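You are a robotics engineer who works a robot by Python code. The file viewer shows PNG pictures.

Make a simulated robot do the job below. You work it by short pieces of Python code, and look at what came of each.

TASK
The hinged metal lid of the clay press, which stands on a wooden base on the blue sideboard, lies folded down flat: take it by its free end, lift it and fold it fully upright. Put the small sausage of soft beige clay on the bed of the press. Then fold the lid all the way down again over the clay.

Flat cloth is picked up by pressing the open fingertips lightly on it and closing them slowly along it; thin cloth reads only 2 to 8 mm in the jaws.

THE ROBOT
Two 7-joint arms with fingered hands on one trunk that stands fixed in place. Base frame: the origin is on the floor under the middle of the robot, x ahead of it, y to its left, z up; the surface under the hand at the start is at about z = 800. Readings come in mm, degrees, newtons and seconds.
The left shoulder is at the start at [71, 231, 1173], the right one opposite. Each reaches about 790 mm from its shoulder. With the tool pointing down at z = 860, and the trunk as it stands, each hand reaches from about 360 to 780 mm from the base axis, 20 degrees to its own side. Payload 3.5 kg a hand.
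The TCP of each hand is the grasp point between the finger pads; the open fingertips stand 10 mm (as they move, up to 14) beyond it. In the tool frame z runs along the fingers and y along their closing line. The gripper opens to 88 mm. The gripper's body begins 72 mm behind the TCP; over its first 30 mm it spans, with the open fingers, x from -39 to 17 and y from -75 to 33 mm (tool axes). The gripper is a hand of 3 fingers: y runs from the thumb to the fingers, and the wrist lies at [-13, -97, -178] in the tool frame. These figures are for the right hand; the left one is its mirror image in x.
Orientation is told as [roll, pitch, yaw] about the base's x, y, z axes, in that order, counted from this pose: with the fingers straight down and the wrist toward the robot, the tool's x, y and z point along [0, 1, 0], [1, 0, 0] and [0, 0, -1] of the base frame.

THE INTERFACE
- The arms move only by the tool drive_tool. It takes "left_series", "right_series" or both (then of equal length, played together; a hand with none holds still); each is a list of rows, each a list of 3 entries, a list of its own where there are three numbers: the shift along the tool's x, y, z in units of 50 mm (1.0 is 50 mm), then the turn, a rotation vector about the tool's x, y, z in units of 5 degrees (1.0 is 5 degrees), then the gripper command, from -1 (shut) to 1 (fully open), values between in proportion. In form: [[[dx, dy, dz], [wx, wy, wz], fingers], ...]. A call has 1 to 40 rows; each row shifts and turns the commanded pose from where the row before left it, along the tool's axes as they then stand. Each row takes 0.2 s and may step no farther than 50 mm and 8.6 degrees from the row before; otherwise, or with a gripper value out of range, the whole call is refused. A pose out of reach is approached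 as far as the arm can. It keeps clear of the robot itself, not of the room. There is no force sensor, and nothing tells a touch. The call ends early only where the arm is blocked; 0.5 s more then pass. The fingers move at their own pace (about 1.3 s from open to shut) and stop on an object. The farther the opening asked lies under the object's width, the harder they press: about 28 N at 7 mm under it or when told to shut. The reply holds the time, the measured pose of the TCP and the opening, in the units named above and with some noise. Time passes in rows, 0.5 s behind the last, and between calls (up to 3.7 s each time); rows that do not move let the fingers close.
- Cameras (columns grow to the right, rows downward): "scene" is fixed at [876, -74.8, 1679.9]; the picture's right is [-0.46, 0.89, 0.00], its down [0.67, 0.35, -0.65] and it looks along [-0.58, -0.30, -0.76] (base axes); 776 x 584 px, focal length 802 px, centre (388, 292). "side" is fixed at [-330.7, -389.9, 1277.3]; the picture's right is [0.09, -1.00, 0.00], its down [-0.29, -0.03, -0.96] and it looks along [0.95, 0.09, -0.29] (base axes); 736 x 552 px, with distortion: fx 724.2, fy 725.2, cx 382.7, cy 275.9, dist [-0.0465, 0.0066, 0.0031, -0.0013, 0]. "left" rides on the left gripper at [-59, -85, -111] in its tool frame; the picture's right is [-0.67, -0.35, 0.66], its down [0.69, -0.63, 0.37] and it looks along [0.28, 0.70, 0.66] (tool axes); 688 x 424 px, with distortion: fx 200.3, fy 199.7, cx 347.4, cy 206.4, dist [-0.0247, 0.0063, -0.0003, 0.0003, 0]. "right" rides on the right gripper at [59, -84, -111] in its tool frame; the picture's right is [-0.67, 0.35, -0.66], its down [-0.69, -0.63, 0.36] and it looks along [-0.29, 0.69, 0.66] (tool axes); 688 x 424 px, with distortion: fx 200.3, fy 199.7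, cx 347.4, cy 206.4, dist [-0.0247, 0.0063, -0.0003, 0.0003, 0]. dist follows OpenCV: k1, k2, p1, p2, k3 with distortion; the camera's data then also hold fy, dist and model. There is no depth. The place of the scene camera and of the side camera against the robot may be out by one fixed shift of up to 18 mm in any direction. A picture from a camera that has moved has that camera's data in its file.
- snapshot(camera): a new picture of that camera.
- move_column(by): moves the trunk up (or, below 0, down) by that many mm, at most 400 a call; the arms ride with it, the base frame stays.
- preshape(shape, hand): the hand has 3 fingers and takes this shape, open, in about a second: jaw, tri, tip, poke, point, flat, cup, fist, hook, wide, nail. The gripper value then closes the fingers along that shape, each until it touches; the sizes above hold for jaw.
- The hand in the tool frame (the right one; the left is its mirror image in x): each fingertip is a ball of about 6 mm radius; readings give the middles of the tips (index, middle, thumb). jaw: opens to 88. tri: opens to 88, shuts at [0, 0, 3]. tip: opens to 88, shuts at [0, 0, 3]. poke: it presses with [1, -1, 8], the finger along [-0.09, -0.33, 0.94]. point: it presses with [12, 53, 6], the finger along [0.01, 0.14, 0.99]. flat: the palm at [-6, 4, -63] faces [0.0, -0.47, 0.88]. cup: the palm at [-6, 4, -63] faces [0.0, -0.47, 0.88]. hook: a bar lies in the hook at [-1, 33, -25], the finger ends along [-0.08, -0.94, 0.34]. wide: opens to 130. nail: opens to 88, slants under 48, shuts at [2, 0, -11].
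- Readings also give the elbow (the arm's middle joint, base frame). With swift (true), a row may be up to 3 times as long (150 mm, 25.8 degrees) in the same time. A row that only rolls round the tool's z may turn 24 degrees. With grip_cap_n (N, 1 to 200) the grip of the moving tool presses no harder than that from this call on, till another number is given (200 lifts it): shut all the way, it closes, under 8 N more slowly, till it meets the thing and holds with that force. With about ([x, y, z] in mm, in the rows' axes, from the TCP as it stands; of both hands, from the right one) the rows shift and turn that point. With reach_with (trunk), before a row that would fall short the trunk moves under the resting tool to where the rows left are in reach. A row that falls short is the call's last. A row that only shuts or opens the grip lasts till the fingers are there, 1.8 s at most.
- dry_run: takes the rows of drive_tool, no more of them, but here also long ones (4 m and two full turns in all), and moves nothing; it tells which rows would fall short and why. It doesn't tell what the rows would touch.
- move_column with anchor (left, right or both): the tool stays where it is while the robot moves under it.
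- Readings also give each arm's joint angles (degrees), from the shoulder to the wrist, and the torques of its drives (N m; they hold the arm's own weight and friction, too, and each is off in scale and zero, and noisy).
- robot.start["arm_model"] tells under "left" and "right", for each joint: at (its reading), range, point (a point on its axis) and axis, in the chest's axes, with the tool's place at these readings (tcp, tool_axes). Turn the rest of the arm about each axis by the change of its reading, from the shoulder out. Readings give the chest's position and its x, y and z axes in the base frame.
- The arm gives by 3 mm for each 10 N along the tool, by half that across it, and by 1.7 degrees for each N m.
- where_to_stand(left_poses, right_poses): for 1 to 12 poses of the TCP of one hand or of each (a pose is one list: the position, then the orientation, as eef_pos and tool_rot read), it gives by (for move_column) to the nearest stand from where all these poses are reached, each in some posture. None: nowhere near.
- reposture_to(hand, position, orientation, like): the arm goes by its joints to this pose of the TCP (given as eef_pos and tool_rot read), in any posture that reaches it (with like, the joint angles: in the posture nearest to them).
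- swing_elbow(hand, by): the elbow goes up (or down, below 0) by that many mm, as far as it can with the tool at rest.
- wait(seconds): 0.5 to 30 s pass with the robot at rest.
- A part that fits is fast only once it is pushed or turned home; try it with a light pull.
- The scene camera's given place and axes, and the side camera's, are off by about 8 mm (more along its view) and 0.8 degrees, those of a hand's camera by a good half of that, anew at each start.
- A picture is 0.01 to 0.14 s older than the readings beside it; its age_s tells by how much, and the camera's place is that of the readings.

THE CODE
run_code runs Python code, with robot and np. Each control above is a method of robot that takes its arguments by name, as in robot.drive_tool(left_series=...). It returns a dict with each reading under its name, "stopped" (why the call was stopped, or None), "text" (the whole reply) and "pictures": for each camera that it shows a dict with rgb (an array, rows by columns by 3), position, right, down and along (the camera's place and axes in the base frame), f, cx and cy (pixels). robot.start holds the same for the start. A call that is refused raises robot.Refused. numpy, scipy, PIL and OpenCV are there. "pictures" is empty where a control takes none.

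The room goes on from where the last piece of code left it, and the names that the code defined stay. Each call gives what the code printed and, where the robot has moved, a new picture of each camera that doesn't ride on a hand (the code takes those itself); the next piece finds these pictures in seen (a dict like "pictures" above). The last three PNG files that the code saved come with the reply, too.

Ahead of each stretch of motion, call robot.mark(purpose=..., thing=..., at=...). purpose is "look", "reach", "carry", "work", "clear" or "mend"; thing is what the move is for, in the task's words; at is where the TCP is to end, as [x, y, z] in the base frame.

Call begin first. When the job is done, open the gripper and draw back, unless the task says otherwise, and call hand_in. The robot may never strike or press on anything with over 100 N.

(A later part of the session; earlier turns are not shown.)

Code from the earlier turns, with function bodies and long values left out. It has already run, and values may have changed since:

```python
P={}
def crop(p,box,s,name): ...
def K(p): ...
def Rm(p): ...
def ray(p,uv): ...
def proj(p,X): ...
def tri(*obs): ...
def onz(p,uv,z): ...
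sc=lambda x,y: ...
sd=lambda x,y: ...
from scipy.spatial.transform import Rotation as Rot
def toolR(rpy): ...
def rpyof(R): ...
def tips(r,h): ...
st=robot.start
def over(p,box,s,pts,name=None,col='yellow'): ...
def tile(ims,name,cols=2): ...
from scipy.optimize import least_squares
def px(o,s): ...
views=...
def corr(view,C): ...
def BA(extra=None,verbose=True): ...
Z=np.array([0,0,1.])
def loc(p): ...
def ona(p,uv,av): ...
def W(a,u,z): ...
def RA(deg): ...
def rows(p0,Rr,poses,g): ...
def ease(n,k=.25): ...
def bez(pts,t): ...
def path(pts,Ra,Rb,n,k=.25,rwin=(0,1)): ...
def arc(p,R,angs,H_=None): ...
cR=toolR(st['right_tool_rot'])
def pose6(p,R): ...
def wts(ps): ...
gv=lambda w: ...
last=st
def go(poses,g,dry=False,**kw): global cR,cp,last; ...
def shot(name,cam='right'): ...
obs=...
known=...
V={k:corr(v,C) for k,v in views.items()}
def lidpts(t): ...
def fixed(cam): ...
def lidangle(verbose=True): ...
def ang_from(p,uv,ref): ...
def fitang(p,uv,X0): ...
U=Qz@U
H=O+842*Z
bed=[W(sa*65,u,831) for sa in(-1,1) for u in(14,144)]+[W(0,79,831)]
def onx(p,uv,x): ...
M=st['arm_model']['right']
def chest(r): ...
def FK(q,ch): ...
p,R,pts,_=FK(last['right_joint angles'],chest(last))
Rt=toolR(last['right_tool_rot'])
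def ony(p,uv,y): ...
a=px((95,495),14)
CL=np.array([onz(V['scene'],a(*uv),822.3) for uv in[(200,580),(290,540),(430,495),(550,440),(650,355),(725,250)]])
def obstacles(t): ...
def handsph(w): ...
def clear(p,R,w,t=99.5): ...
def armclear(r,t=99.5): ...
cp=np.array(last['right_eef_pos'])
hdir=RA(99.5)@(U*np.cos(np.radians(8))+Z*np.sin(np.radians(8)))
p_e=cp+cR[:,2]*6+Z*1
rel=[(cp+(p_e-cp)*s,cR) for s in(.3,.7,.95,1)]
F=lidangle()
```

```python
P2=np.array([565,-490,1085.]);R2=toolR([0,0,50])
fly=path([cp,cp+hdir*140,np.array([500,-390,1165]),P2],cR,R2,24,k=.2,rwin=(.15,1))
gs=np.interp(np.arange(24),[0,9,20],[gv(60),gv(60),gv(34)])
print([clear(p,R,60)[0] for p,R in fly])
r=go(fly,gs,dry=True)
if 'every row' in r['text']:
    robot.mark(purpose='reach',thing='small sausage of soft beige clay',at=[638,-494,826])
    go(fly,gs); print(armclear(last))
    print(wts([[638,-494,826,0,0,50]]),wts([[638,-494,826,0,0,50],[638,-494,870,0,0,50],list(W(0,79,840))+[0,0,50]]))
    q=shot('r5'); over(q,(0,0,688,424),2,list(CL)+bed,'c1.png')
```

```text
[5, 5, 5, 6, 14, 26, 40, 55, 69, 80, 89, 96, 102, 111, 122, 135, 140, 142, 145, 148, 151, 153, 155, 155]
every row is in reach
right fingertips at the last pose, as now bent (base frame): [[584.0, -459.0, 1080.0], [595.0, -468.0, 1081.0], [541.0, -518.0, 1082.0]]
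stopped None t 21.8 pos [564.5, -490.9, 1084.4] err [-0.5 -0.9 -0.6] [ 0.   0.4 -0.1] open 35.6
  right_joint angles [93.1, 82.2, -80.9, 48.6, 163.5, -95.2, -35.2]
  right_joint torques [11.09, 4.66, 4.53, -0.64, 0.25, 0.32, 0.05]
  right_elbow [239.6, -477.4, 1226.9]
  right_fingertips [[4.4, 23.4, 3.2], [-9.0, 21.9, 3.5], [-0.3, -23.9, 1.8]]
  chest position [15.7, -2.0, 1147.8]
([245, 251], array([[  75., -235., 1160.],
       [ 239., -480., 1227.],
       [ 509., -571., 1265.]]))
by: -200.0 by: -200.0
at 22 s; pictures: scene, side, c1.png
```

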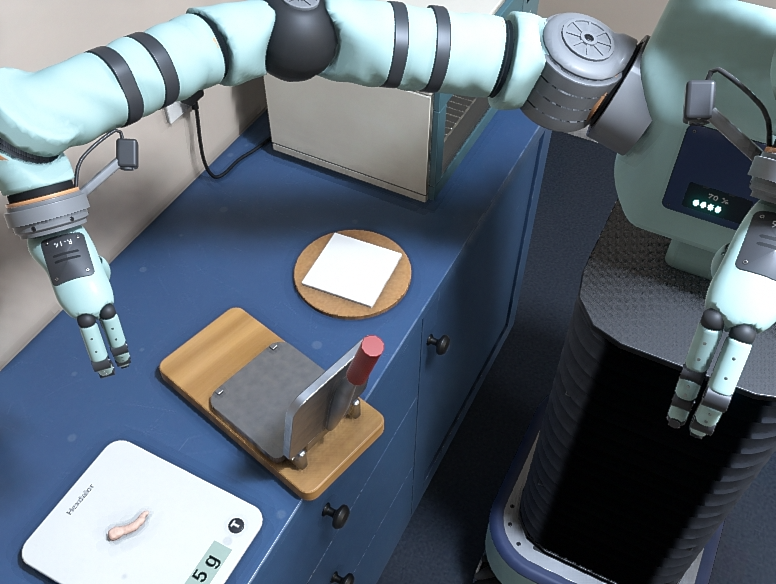

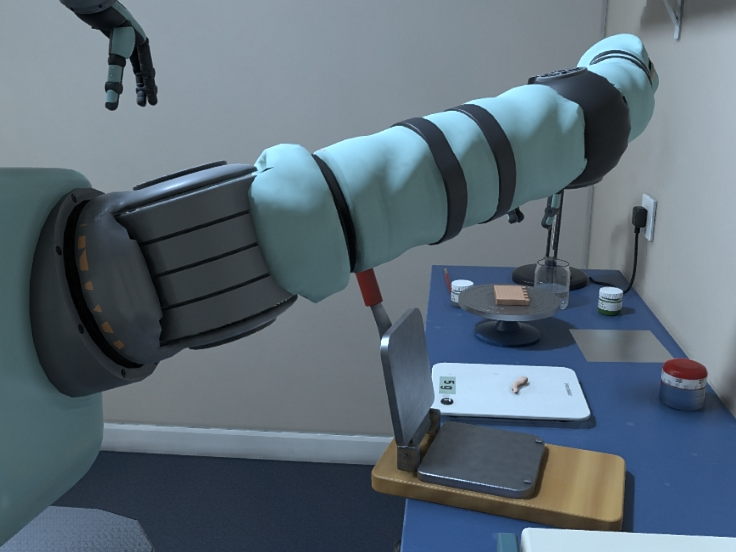

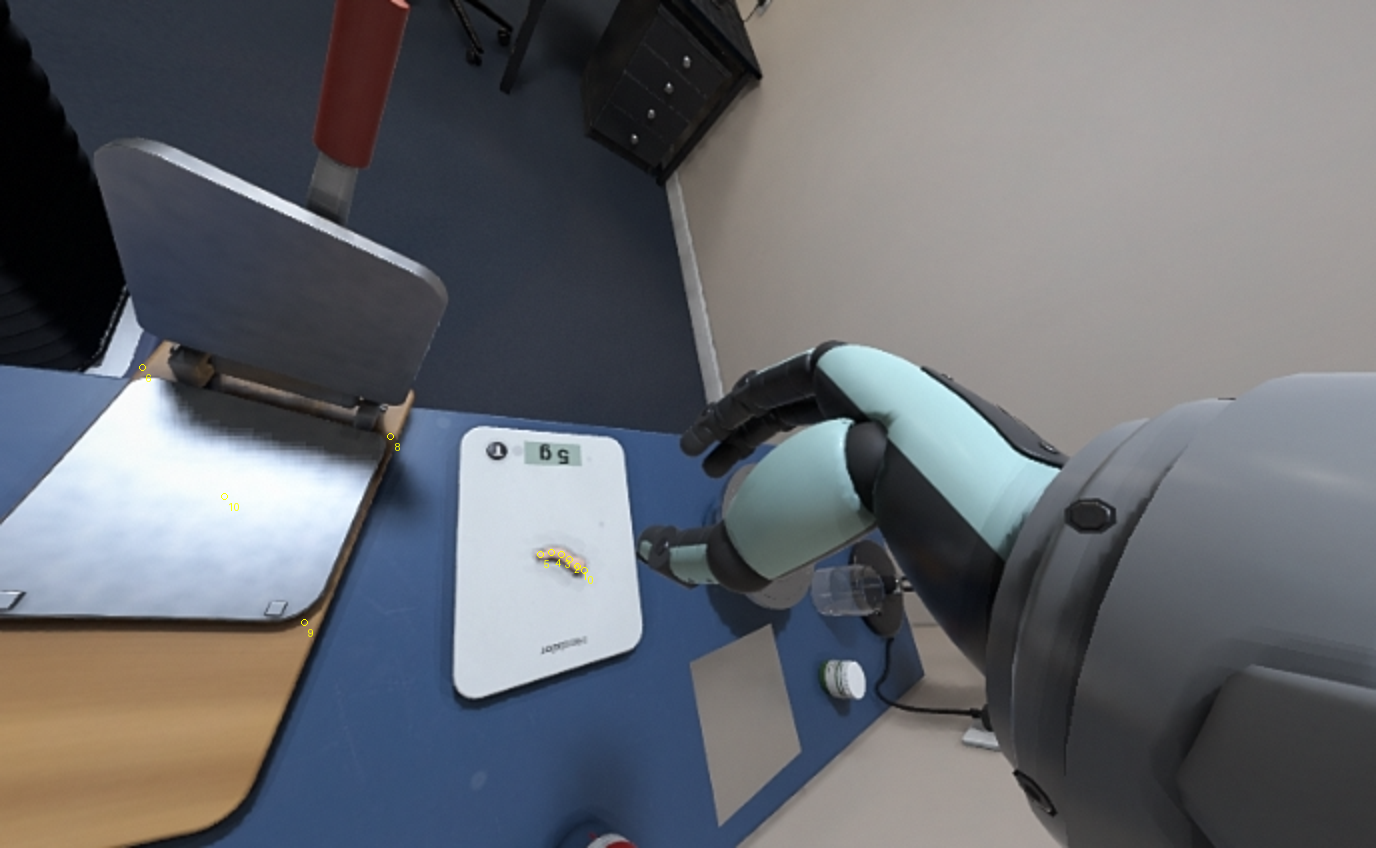

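```python
r=robot.move_column(by=-200); last=r; print(r['text']); print(armclear(last))
cp=np.array(r['right_eef_pos']);cR=toolR(r['right_tool_rot'])
q=shot('r6'); over(q,(0,0,688,424),2,list(CL),'c1.png')
```

```text
t: 24.8
left_eef_pos: [464.8, -21.2, 1034.3]
left_tool_rot: [0.2, -0.1, 0.0]
left_opening: 87.6
left_shape: jaw
left_fingertips: [[-5.4, 48.9, 2.1], [9.2, 50.4, 3.1], [0.2, -49.6, 1.3]]
left_joint angles: [170.9, 48.7, -86.7, 100.8, 143.8, -112.0, 123.1]
left_joint torques: [8.9, 1.82, 4.27, -4.1, -0.32, -0.24, -0.06]
left_elbow: [335.9, 274.9, 1174.3]
right_eef_pos: [563.7, -489.4, 887.1]
right_tool_rot: [0.0, 0.1, 49.7]
right_opening: 35.6
right_shape: jaw
right_fingertips: [[4.4, 23.4, 3.2], [-9.0, 21.9, 3.5], [-0.3, -23.9, 1.8]]
right_joint angles: [66.2, 106.3, -24.2, 73.3, 161.2, -100.9, -20.6]
right_joint torques: [6.18, 11.28, 5.62, -0.72, 0.3, 0.23, 0.03]
right_elbow: [236.5, -519.7, 982.8]
trunk travel left (down, up): [-25.0, 430.0]
chest position: [111.5, -1.5, 915.7]
chest axes: [[0.8855, 0.0008, -0.4647], [0.0, 1.0, 0.0017], [0.4647, -0.0015, 0.8855]]
([121, 171], array([[ 166., -237.,  901.],
       [ 238., -519.,  982.],
       [ 508., -570., 1069.]]))
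at 25 s; pictures: scene, side, c1.png
```

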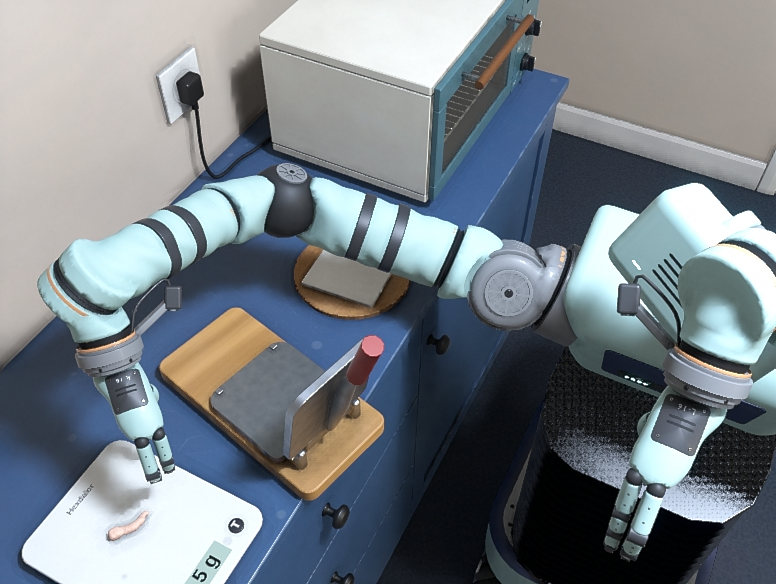

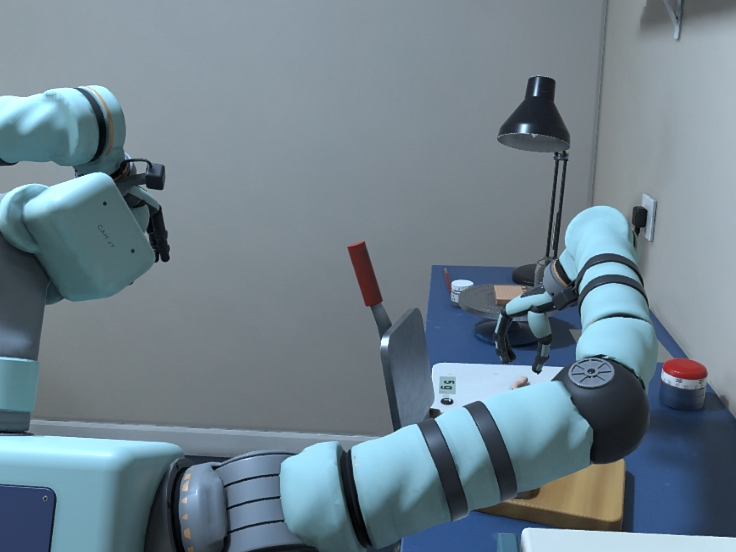

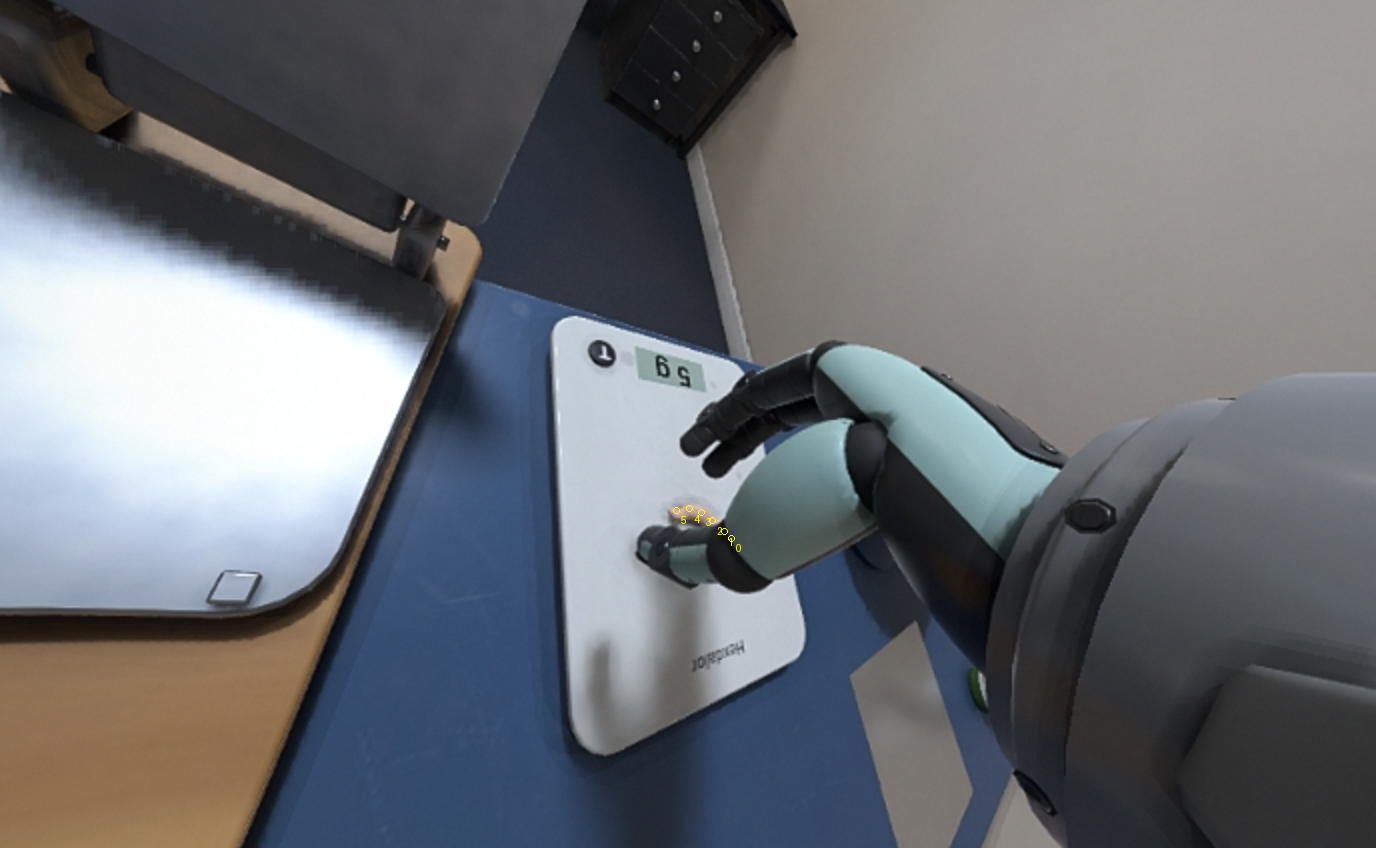

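```python
lo,hi=np.array(M['range']).T
def IK(p,R,q0,ch,ez=None,j5=None):
    def f(q):
        pp,RR,pts,_=FK(q,ch)
        r=list(pp-p)+list(200*Rot.from_matrix(RR@R.T).as_rotvec())
        if ez is not None: r.append((pts[3][2]-ez)*.05)
        if j5 is not None: r.append((q[4]-j5)*.1)
        return np.r_[r,(q-q0)*.001]
    s=least_squares(f,np.clip(q0,lo+1.01,hi-1.01),bounds=(lo+1,hi-1))
    return s.x,np.linalg.norm(s.fun[:6]),FK(s.x,ch)[2]
ch=chest(last);q0=np.array(last['right_joint angles'])
def show(p,R):
    for ez in(880,930,980,1040,1120):
        q,e,pts=IK(np.array(p,float),R,q0,ch,ez=ez)
        rr_=dict(last);rr_['right_joint angles']=q
        print('  ',q.round(),round(e,1),pts[3].round(),armclear(rr_)[0])
print('clay');show([638,-494,826],toolR([0,0,50]))
for yaw in(50,30,10):
    print('bed',yaw);show(W(0,79,841),toolR([0,0,yaw]))
tile([over(V['r5'],(220,200,340,320),6,[]),over(V['r6'],(270,155,390,275),6,[]),over(fixed('scene'),(90,440,210,560),6,tips(last,'right')),over(fixed('side'),(470,300,590,420),6,tips(last,'right'))],'c1.png')
```

```text
clay
   [  75.   74.   -1.   55.  132. -125.  -11.] 0.0 [ 344. -481.  880.] [50, 95]
   [  83.   87.  -35.   56.  147. -104.  -25.] 0.0 [ 319. -497.  930.] [72, 125]
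   [111.  93. -84.  57. 163. -91. -37.] 0.0 [ 311. -493.  979.] [77, 132]
   [112.  93. -84.  57. 163. -91. -37.] 0.3 [ 311. -494.  980.] [77, 132]
   [112.  94. -85.  57. 163. -90. -37.] 0.6 [ 311. -494.  980.] [77, 132]
bed 50
   [ 166.  143. -111.  117.  150. -109.   -1.] 0.0 [ 110. -522.  880.] [164, 146]
   [ 145.  140. -101.  117.  152.  -95.  -13.] 0.0 [  88. -520.  930.] [163, 146]
   [122. 139. -89. 117. 157. -84. -25.] 0.0 [  76. -511.  980.] [162, 146]
   [104. 140. -78. 117. 163. -76. -35.] 0.1 [  74. -497. 1021.] [162, 146]
   [104. 140. -78. 117. 163. -75. -35.] 0.5 [  74. -497. 1021.] [162, 146]
bed 30
   [ 156.  146. -104.  124.  137.  -96.   12.] 0.1 [  80. -516.  891.] [166, 131]
   [141. 145. -96. 125. 139. -86.   5.] 0.0 [  64. -512.  930.] [165, 131]
   [121. 144. -86. 125. 143. -73.  -6.] 0.0 [  52. -501.  980.] [163, 131]
   [102. 146. -76. 124. 151. -62. -17.] 0.1 [  49. -482. 1029.] [163, 131]
   [100. 146. -75. 124. 152. -62. -18.] 1.1 [  51. -481. 1034.] [163, 131]
bed 10
   [139. 146. -93. 131. 125. -84.  30.] 3.1 [  56. -509.  931.] [165, 106]
   [135. 146. -91. 131. 126. -80.  28.] 2.8 [  51. -507.  942.] [165, 106]
   [130. 146. -88. 131. 126. -77.  26.] 2.8 [  47. -503.  956.] [164, 106]
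   [125. 146. -86. 131. 127. -73.  24.] 3.3 [  45. -500.  969.] [164, 106]
   [120. 146. -83. 131. 128. -70.  22.] 4.2 [  44. -497.  982.] [163, 105]
at 25 s; pictures: c1.png
```

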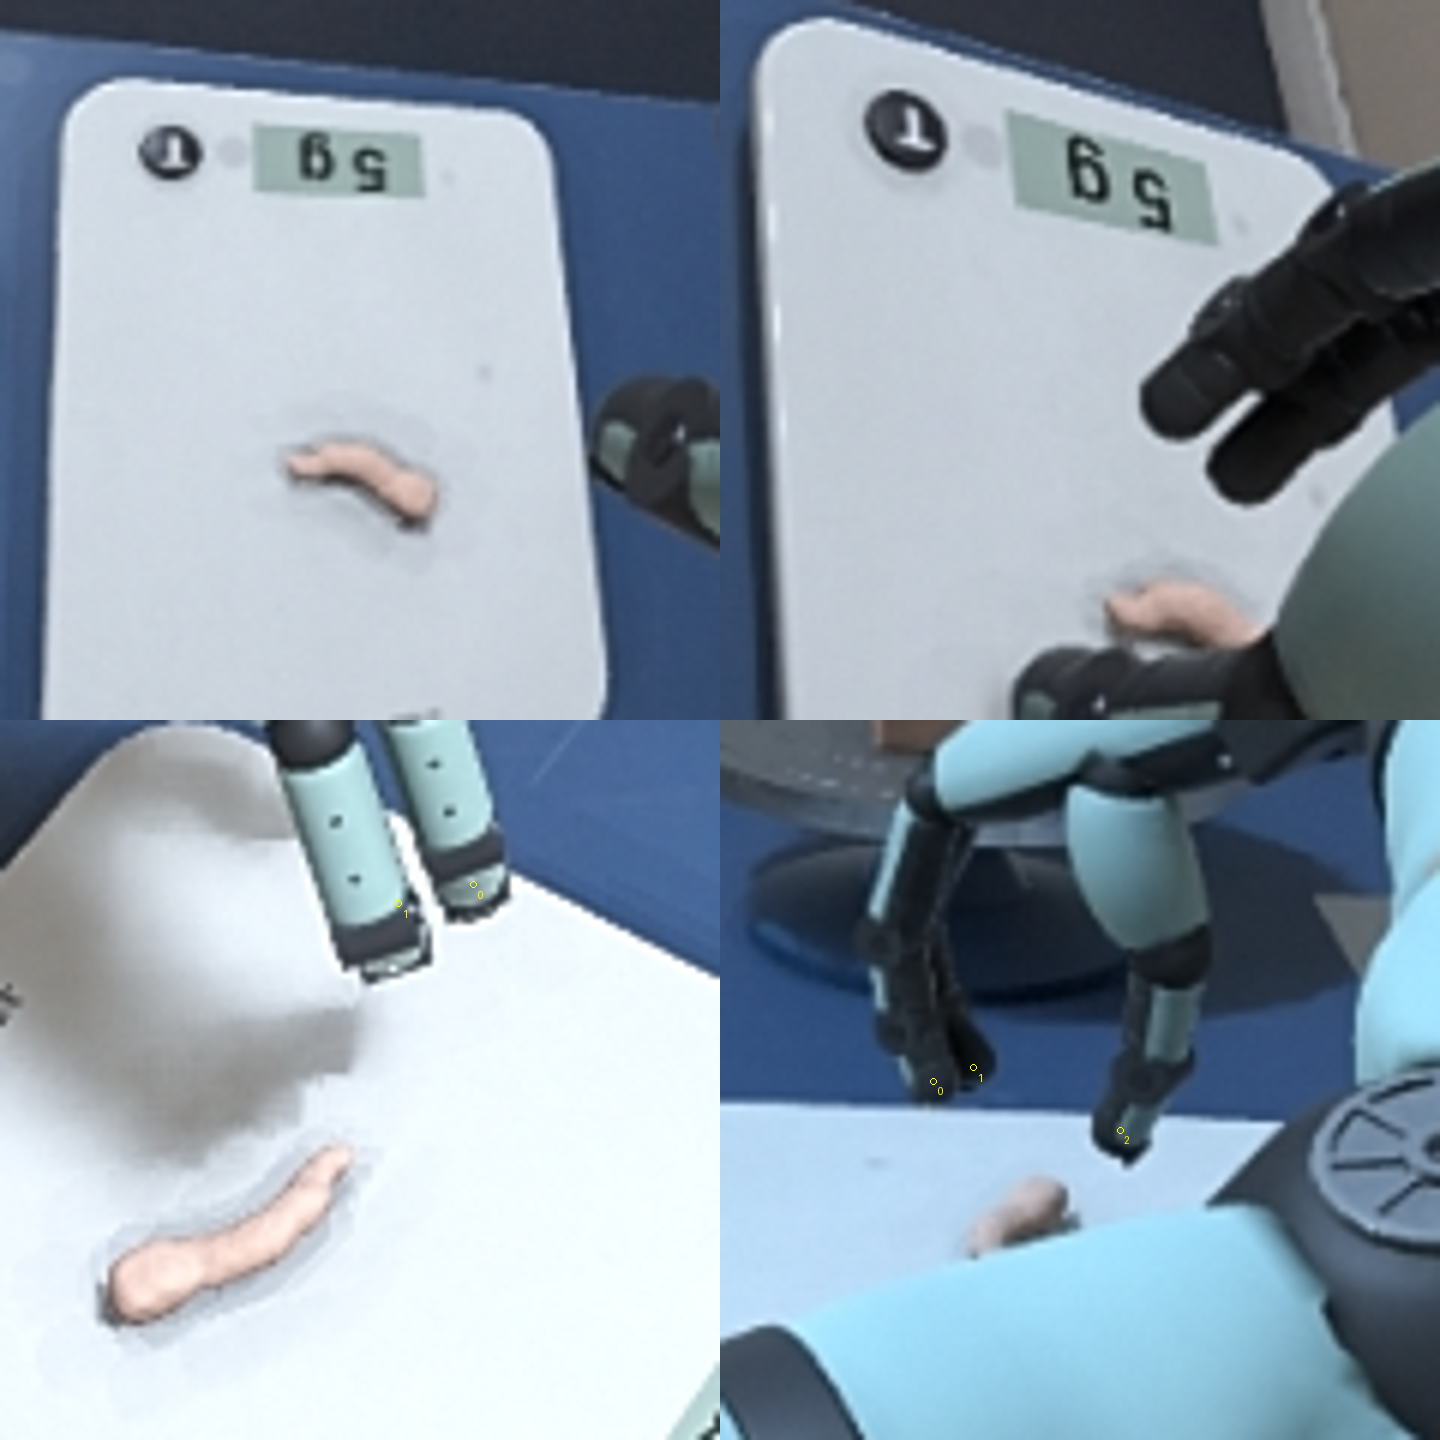

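```python
a=px((220,200),6);b=px((270,155),6);e=px((470,300),6)
T6=tips(last,'right')
obs+=[('T','r5',a(171,152),.5),('dtr','r5',a(254,192),.5),('dbr','r5',a(252,125),.5),('dtl','r5',a(426,198),.5),('dbl','r5',a(420,134),.5),('spot','r5',a(485,373),.5),('cthick','r5',a(413,495),.8),('cthin','r5',a(303,465),.8),
('T','r6',b(906-720,131),.5),('dtr','r6',b(1016-720,205),.5),('dbr','r6',b(1004-720,109),.5),('dtl','r6',b(1218-720,247),.5),('dbl','r6',b(1204-720,163),.5),('spot','r6',b(1316-720,495),.6),('cthin','r6',b(1128-720,613),1)]
known+=[(T6[0],'side',e(931-720,1080-720),1),(T6[1],'side',e(972-720,1066-720),1),(T6[2],'side',e(1120-720,1133-720),1),(T6[0],'r6',b(1179-720,402),.8),(T6[1],'r6',b(1245-720,468),.8)]
C,X=BA(); V={k:corr(v,C) for k,v in views.items()}
a=px((95,495),14)
zc=X['T'][2]+5.3
CL=np.array([onz(V['scene'],a(*uv),zc) for uv in[(200,580),(290,540),(430,495),(550,440),(650,355),(725,250)]]);print(CL)
a=px((220,200),6)
print(tri((V['r5'],a(383,476)),(V['scene'],px((95,495),14)(450,488))),tri((V['r5'],a(345,457)),(V['scene'],px((95,495),14)(620,385)),(V['r6'],b(1180-720,606))))
```

```text
rms 0.6179951879443464 [-20.1   2.7  -2.2]
scene [-30.77   6.82  -6.26   0.48   0.23  -0.31]
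side [-18.07  -0.03   0.79  -0.05   0.11   0.14]
left [ 0.58 -0.92  2.16  0.43  0.19  0.11]
right [ 2.22 -2.1  -4.33  0.36 -0.21 -0.09]
T [ 575.7 -390.3  817.3] [0.6 0.5 0.7]
cthick [ 646.7 -501.6  822.4] [0.9 0.8 1.2]
cthin [ 611.7 -488.3  820.7] [0.9 0.7 1.1]
dbl [ 659.7 -379.   817.4] [0.8 0.6 0.8]
dbr [ 600.3 -379.3  817.4] [0.6 0.5 0.8]
dtl [ 660.4 -402.   817.1] [0.9 0.6 0.8]
dtr [ 600.9 -402.1  817.1] [0.6 0.5 0.8]
hbase [ 400.9 -542.8  872.3] [1.  0.6 1.2]
htip [ 388.8 -613.2  882.2] [1.1 0.8 1.2]
pf [ 478.2 -385.6  853.7] [0.9 0.7 0.9]
pn [ 388.2 -368.7  853.7] [0.9 0.8 0.9]
rod [ 428.2 -397.4  853. ] [1.1 1.  1.5]
spot [ 678.4 -464.1  817. ] [0.8 0.6 0.8]
spot2 [ 535.  -360.1  798.5] [1.  0.8 1.3]
spot3 [ 568.3 -642.7  798.7] [1.  1.2 1.3]
spot4 [ 303.8 -447.4  798.7] [1.  1.1 1.4]
big dbr right [-0.5  2.4]
big dbr left [-2.3  0. ]
big pf left [2.2 0.9]
[[ 652.3 -505.6  822.6]
 [ 646.4 -501.5  822.6]
 [ 638.3 -494.1  822.6]
 [ 630.3 -488.7  822.6]
 [ 620.9 -486.2  822.6]
 [ 611.  -486.5  822.6]]
(array([ 637.2, -494. ,  821.6]), [0.5, 0.5]) (array([ 624.6, -487.8,  822.1]), [0.7, 1.0, 1.0])
at 25 s; pictures: none, as the robot has not moved
```

```python
Rc=toolR([0,0,51]); pc=np.array([636.3,-492.8,826.3])
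hov=pc+Z*20
poses=path([cp,np.array([630,-492.5,885]),hov],cR,Rc,8,k=.3)
r=go(poses+[(pc,Rc)],gv(34),dry=True)
if 'every row' in r['text']:
    robot.mark(purpose='reach',thing='small sausage of soft beige clay',at=pc.round().tolist())
    go(poses,gv(34)); print(armclear(last))
    q=shot('r7');T7=tips(last,'right');F=lidangle()
    tile([over(q,(280,200,400,320),6,list(CL[[1,2,4]])+list(T7)),over(F['scene'],(70,450,190,570),6,list(CL[[1,2,4]])+list(T7)),over(F['side'],(460,310,580,430),6,list(CL[[1,2,4]])+list(T7))],'c1.png')
```

```text
every row is in reach
right fingertips at the last pose, as now bent (base frame): [[648.0, -472.0, 820.0], [659.0, -480.0, 820.0], [622.0, -511.0, 821.0]]
stopped None t 27.3 pos [636.5, -493.8, 843.7] err [ 0.2 -1.  -2.6] [ 0.  -0.   0.4] open 35.6
  right_joint angles [82.6, 85.7, -26.7, 55.4, 145.7, -111.6, -19.6]
  right_joint torques [8.16, 10.13, 4.96, 1.49, 0.34, 0.34, 0.02]
  right_elbow [324.9, -495.4, 926.2]
  right_fingertips [[4.4, 23.4, 3.2], [-9.0, 21.9, 3.5], [-0.3, -23.9, 1.8]]
  chest position [114.5, -0.9, 916.1]
([66, 120], array([[ 173., -235.,  905.],
       [ 326., -495.,  927.],
       [ 584., -574., 1024.]]))
at 27 s; pictures: scene, side, c1.png
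```

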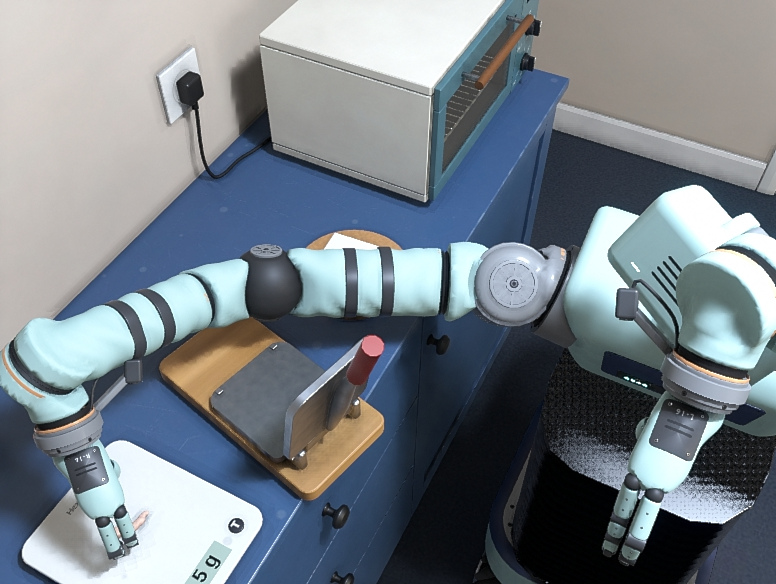

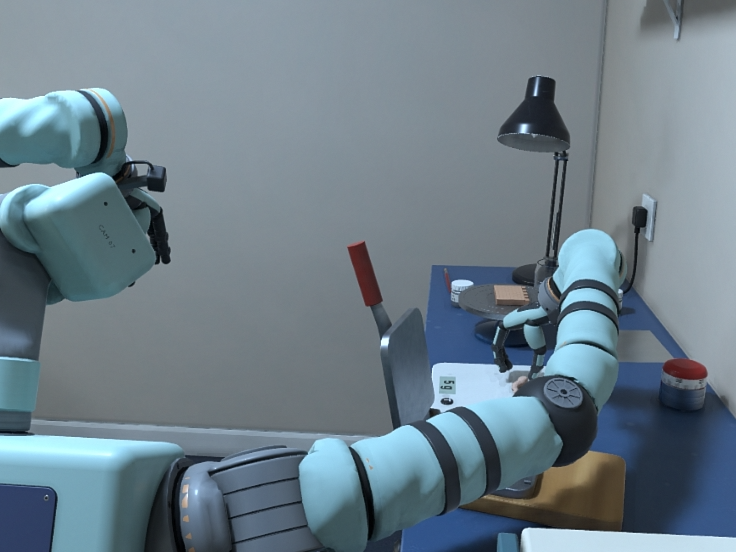

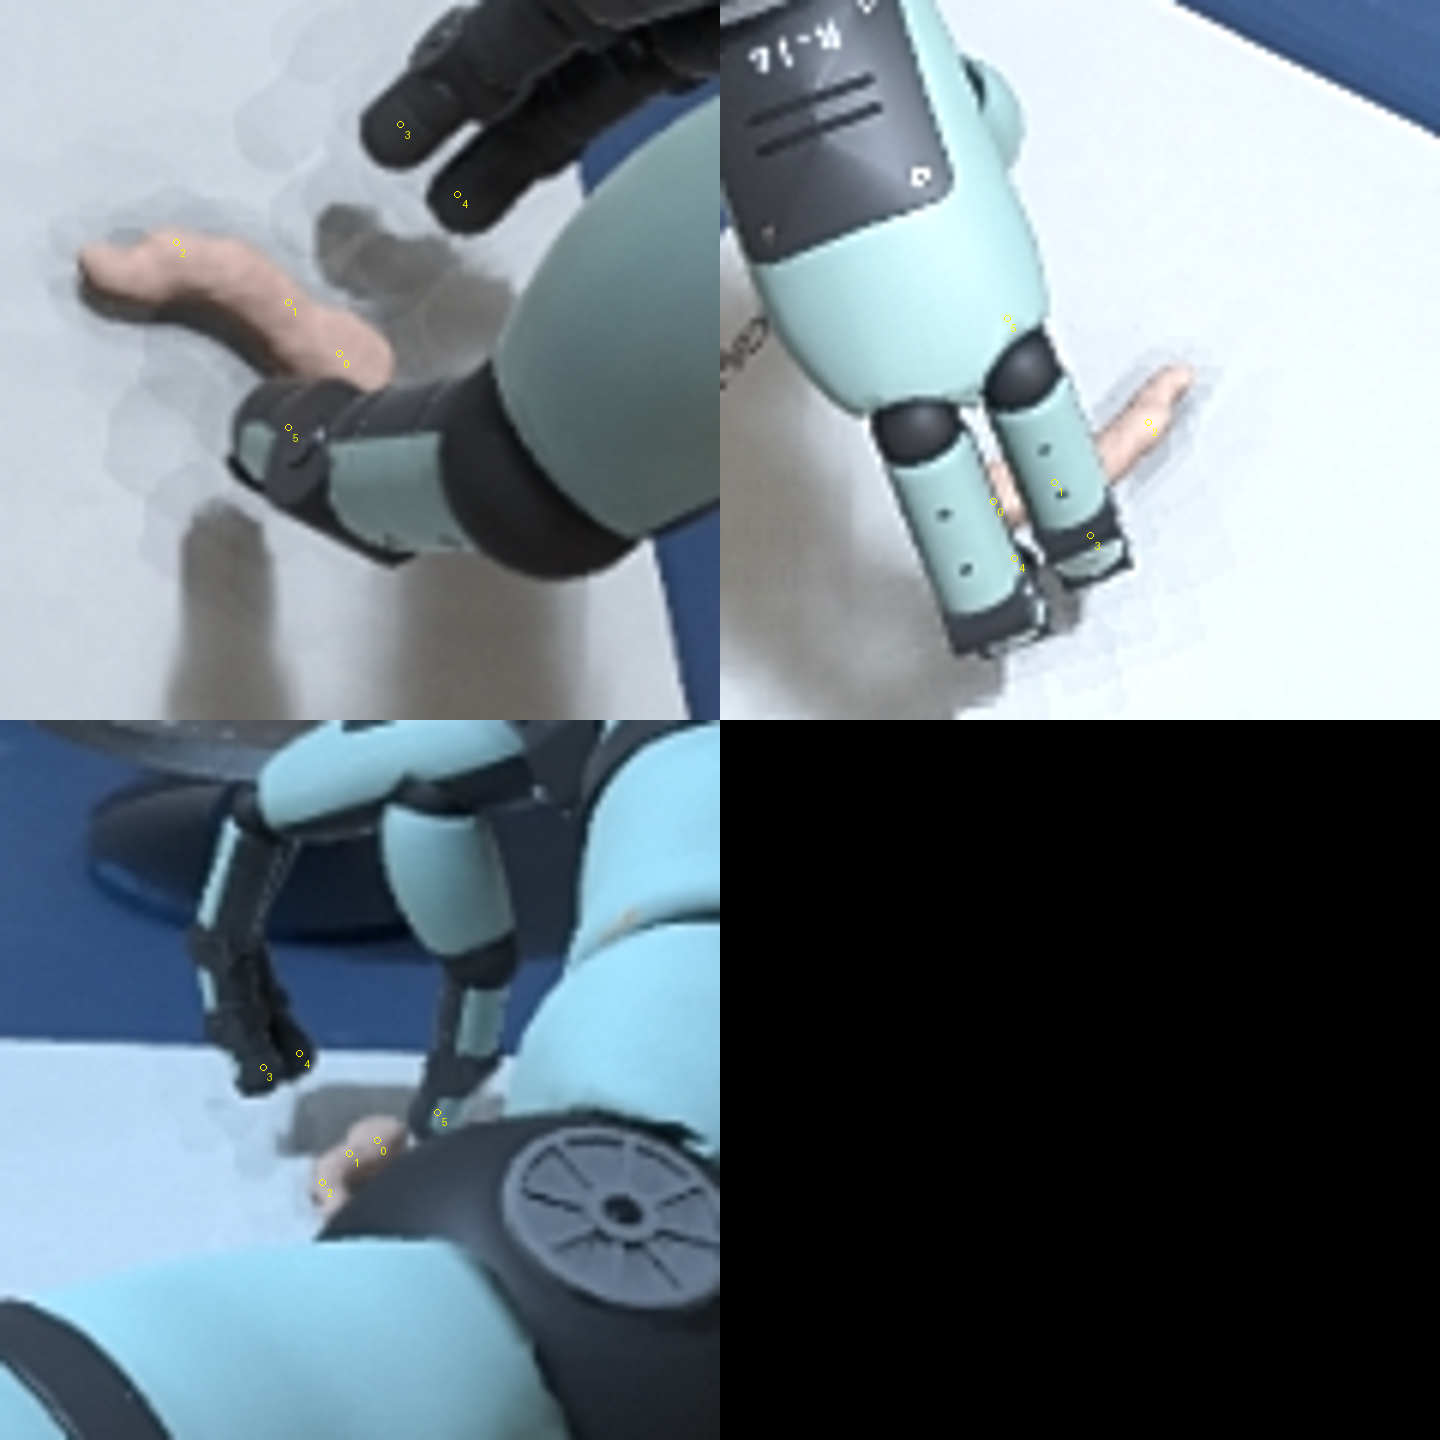

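```python
cp=np.array([636.4,-493.8,843.5]); pc=np.array([635.9,-493.4,826.4])
poses=path([cp,pc],cR,Rc,4,k=.4)
go(poses+[(pc,Rc)],[gv(32),gv(29),gv(26),gv(24),-1],grip_cap_n=3); print(armclear(last))
q=shot('r8');T8=tips(last,'right');F=lidangle();print(T8.round(1))
tile([over(q,(280,200,400,320),6,[]),over(F['scene'],(70,464,250,584),6,[])],'c1.png')
```

```text
stopped None t 29.1 pos [636.7, -492.0, 828.4] err [0.8 1.4 2. ] [0.  0.  0.4] open 24.8
  right_joint angles [78.7, 86.0, -25.6, 57.5, 145.1, -108.3, -21.4]
  right_joint torques [6.88, 9.23, 4.19, 0.93, 0.13, 0.08, -0.02]
  right_elbow [315.9, -502.0, 918.2]
  right_fingertips [[5.5, 15.7, 3.3], [-8.9, 18.5, 3.9], [0.4, -15.6, 1.9]]
  chest position [114.0, -0.6, 916.1]
([70, 124], array([[ 172., -235.,  904.],
       [ 320., -498.,  921.],
       [ 583., -573., 1009.]]))
[[ 642.2 -476.3  825.1]
 [ 655.2 -483.1  824.5]
 [ 626.7 -503.9  826.5]]
at 29 s; pictures: scene, side
```

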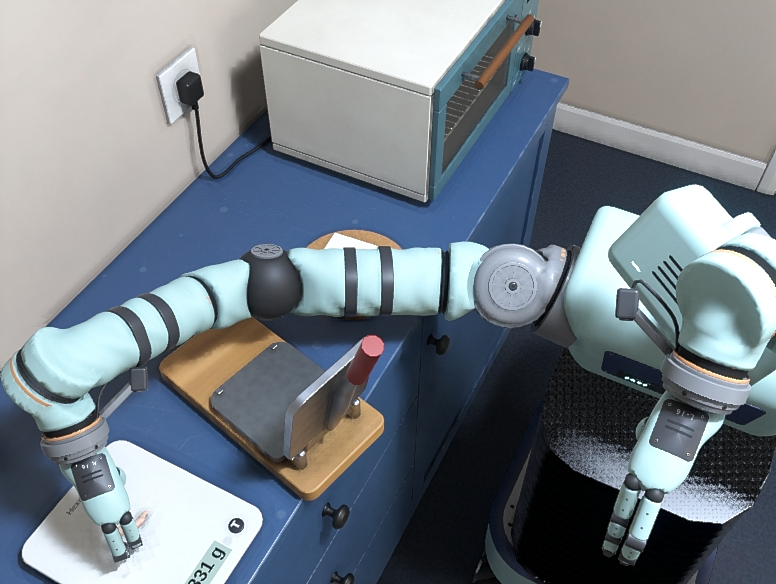

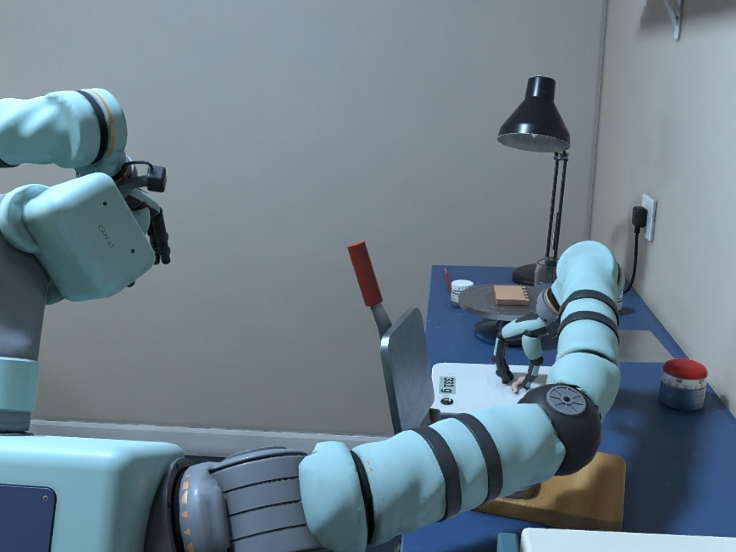

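View /workdir/runs/start0/c1.png

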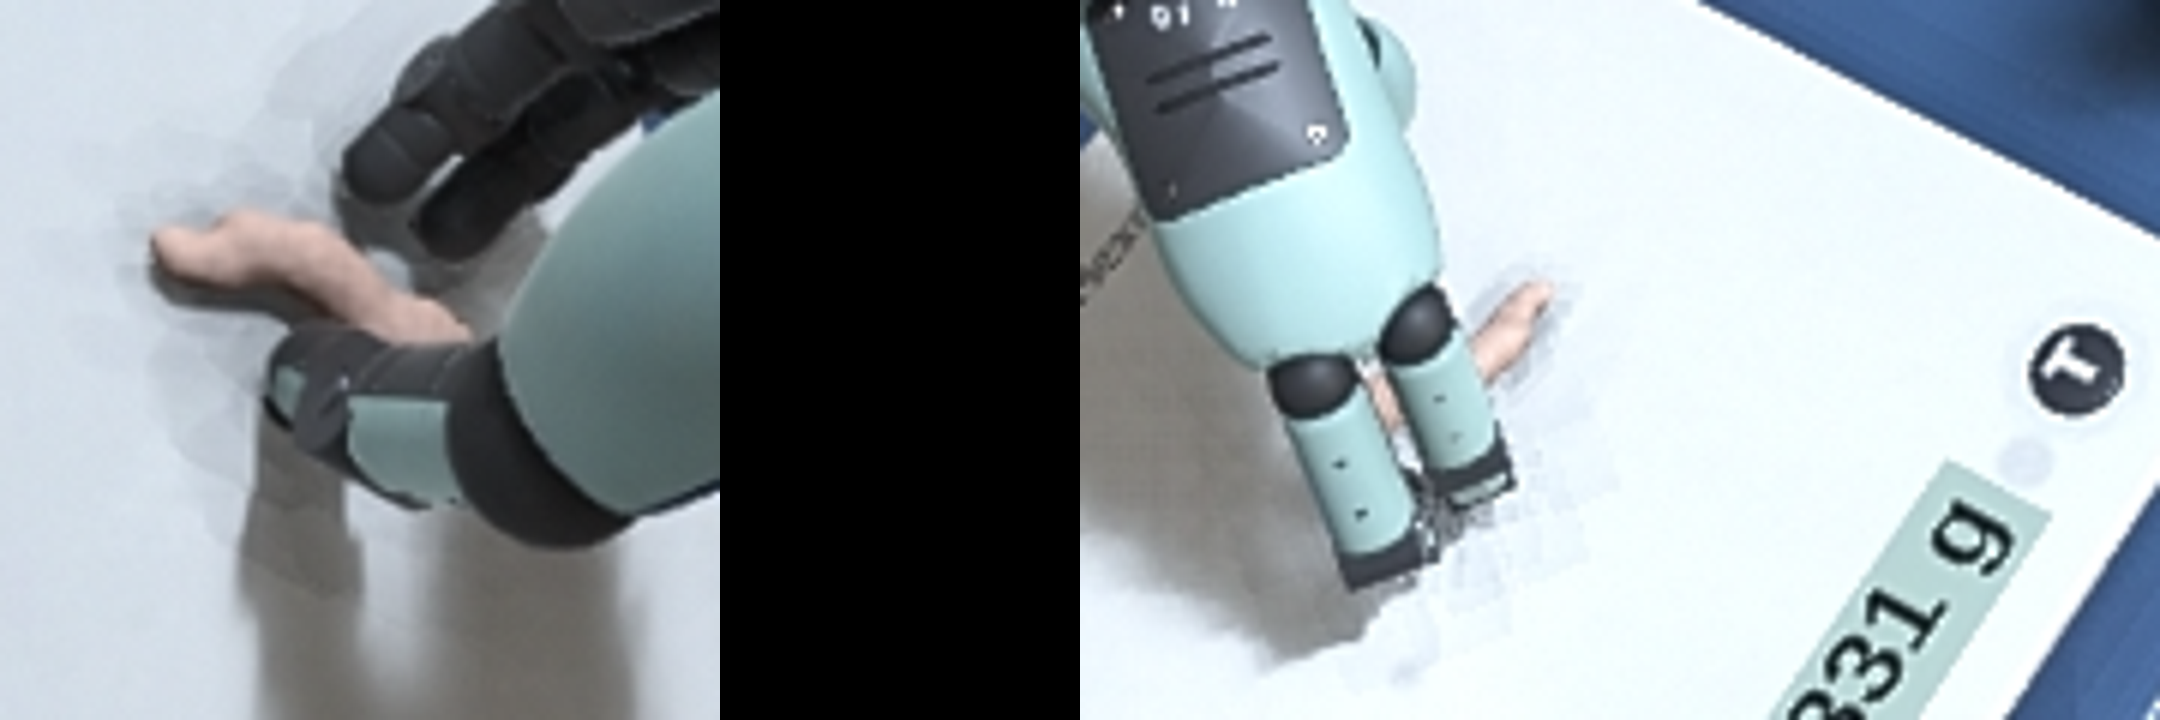

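```python
r=robot.snapshot(camera='right');print(r['text'])
q=shot('r8');F=lidangle()
tile([over(q,(280,200,400,320),6,[]),over(F['scene'],(70,464,250,584),4,[])],'c2.png')
```

```text
taken
at 29 s; pictures: c2.png
```

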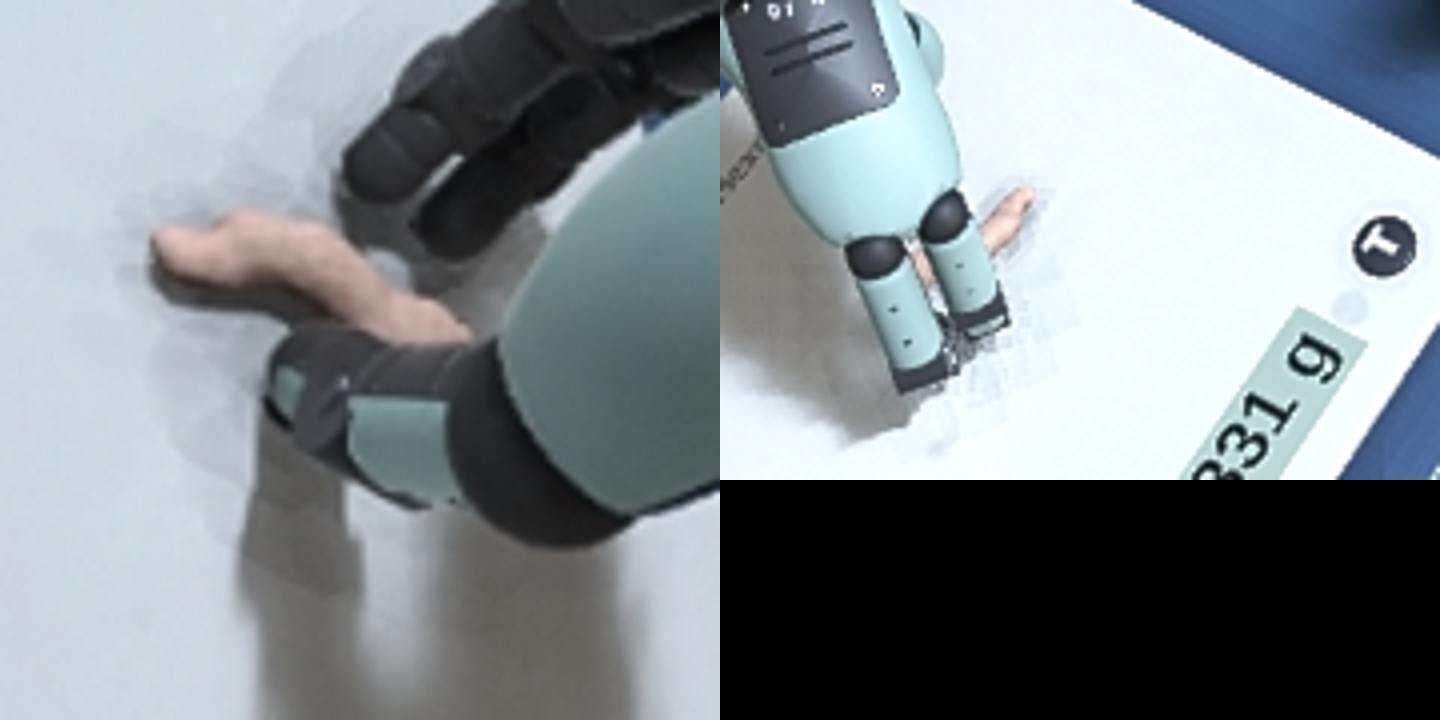

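```python
Rc2=cR@Rot.from_rotvec([np.radians(-3),0,0]).as_matrix(); pc2=cp+Z*1.2
go([(pc2,Rc2),(pc2,Rc2),(pc2,Rc2),(pc2,Rc2)],-1,grip_cap_n=5)
q=shot('r9');F=lidangle();print(tips(last,'right').round(1))
tile([over(q,(280,200,400,320),6,[]),over(F['scene'],(70,464,250,584),4,[])],'c3.png')
```

```text
stopped None t 30.3 pos [635.5, -492.6, 829.1] err [-0.4  0.8  1.5] [-0.3 -0.2  0.4] open 0.7
  right_joint angles [76.6, 86.5, -23.7, 57.4, 146.7, -106.4, -23.4]
  right_joint torques [7.83, 9.65, 3.69, 0.78, 0.0, -0.05, 0.02]
  right_elbow [313.0, -501.0, 921.7]
  right_fingertips [[5.2, 8.1, 4.3], [-8.5, 8.7, 3.8], [-0.3, -10.9, 3.5]]
  chest position [114.1, -2.0, 916.1]
[[ 636.6 -482.9  825.2]
 [ 647.7 -491.   825.8]
 [ 629.1 -501.2  825.1]]
at 30 s; pictures: scene, side, c3.png
```

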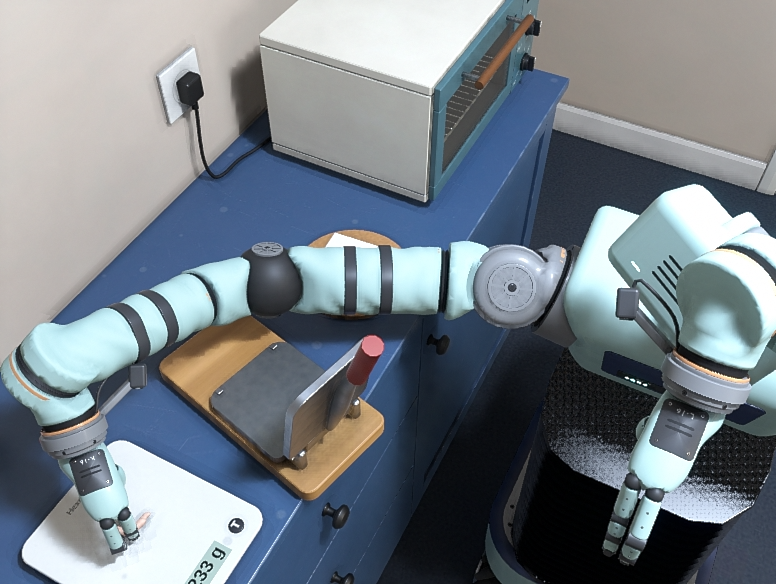

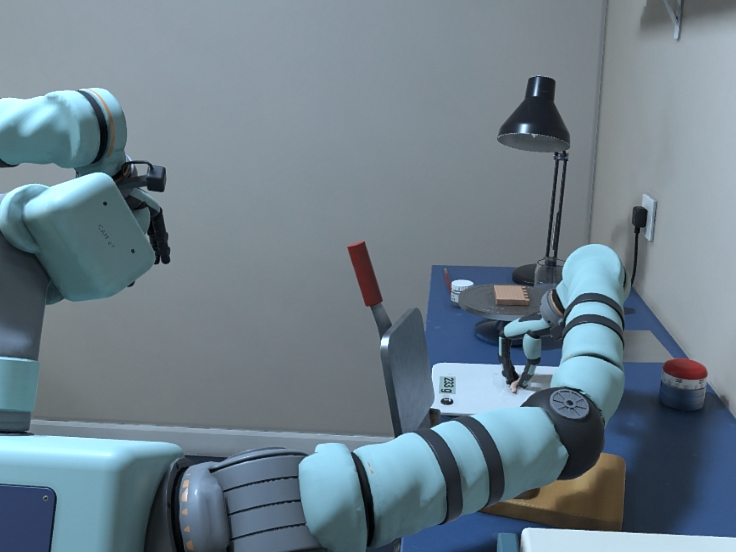

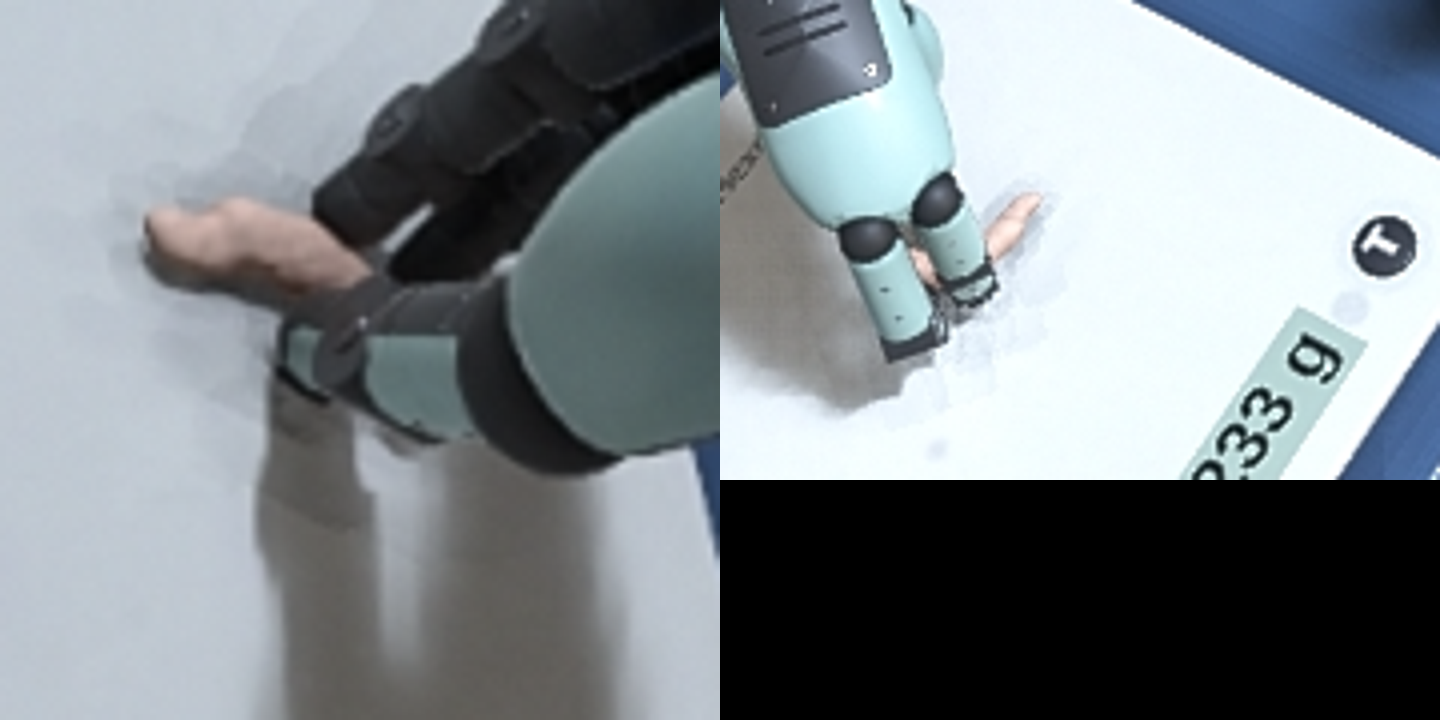

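```python
robot.mark(purpose='carry',thing='small sausage of soft beige clay',at=W(0,79,843).round().tolist())
p0=cp.copy()
go([(p0+Z*dz,cR) for dz in(3,9,17,25,32)],-1)
q=shot('r10');F=lidangle();print(tips(last,'right').round(1))
tile([over(q,(280,200,400,320),6,[]),over(F['scene'],(70,464,250,584),4,[]),over(F['side'],(470,310,590,430),6,[])],'c1.png')
ch=chest(last);q0=np.array(last['right_joint angles'])
for yaw in(60,75,90):
    print('bed',yaw);show(W(0,79,843),toolR([0,0,yaw])@Rot.from_rotvec([np.radians(-3),0,0]).as_matrix())
```

```text
stopped None t 31.8 pos [636.6, -492.6, 860.7] err [0.7 0.8 1.1] [-0.3 -0.2  0.4] open 0.1
  right_joint angles [83.4, 86.2, -25.2, 54.6, 147.6, -112.4, -19.2]
  right_joint torques [9.19, 9.29, 4.37, 1.55, 0.25, 0.27, 0.06]
  right_elbow [320.6, -496.4, 931.3]
  right_fingertips [[5.3, -1.4, 1.6], [-8.4, 4.7, 3.5], [0.9, -4.0, 2.9]]
  chest position [114.6, -2.3, 916.0]
[[ 631.6 -490.3  859. ]
 [ 646.2 -494.   857.5]
 [ 633.5 -495.1  857.6]]
bed 60
   [ -12.   79.   67.  110.  158. -110.   -8.] 0.0 [ 119. -542.  880.] [177, 158]
   [-33.  83.  77. 109. 159. -97. -21.] 0.0 [  97. -539.  930.] [185, 158]
   [-55.  84.  89. 109. 163. -87. -33.] 0.0 [  87. -530.  980.] [190, 158]
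   [-57.  84.  90. 109. 163. -86. -33.] 0.6 [  86. -529.  983.] [190, 157]
   [-58.  84.  90. 109. 163. -85. -34.] 1.3 [  86. -528.  985.] [190, 157]
bed 75
   [ -15.   83.   65.  107.  163. -111.  -21.] 15.5 [ 127. -543.  899.] [175, 149]
   [ -16.   83.   65.  107.  163. -110.  -22.] 15.5 [ 126. -543.  901.] [176, 149]
   [ -17.   83.   66.  107.  163. -110.  -22.] 15.5 [ 125. -543.  904.] [176, 149]
   [ -18.   84.   67.  107.  163. -109.  -23.] 15.5 [ 124. -543.  907.] [177, 149]
   [ -20.   84.   68.  107.  163. -108.  -24.] 15.7 [ 122. -543.  912.] [178, 149]
bed 90
   [ -20.   87.   66.  109.  163. -110.  -34.] 41.1 [ 132. -543.  920.] [175, 130]
   [ -21.   87.   66.  109.  163. -109.  -35.] 41.1 [ 131. -543.  921.] [175, 130]
   [ -22.   87.   67.  109.  163. -109.  -35.] 41.1 [ 131. -542.  922.] [176, 129]
   [ -22.   87.   67.  108.  163. -109.  -35.] 41.1 [ 130. -542.  924.] [176, 129]
   [ -24.   87.   68.  108.  163. -108.  -36.] 41.1 [ 130. -542.  927.] [176, 129]
at 32 s; pictures: scene, side, c1.png
```

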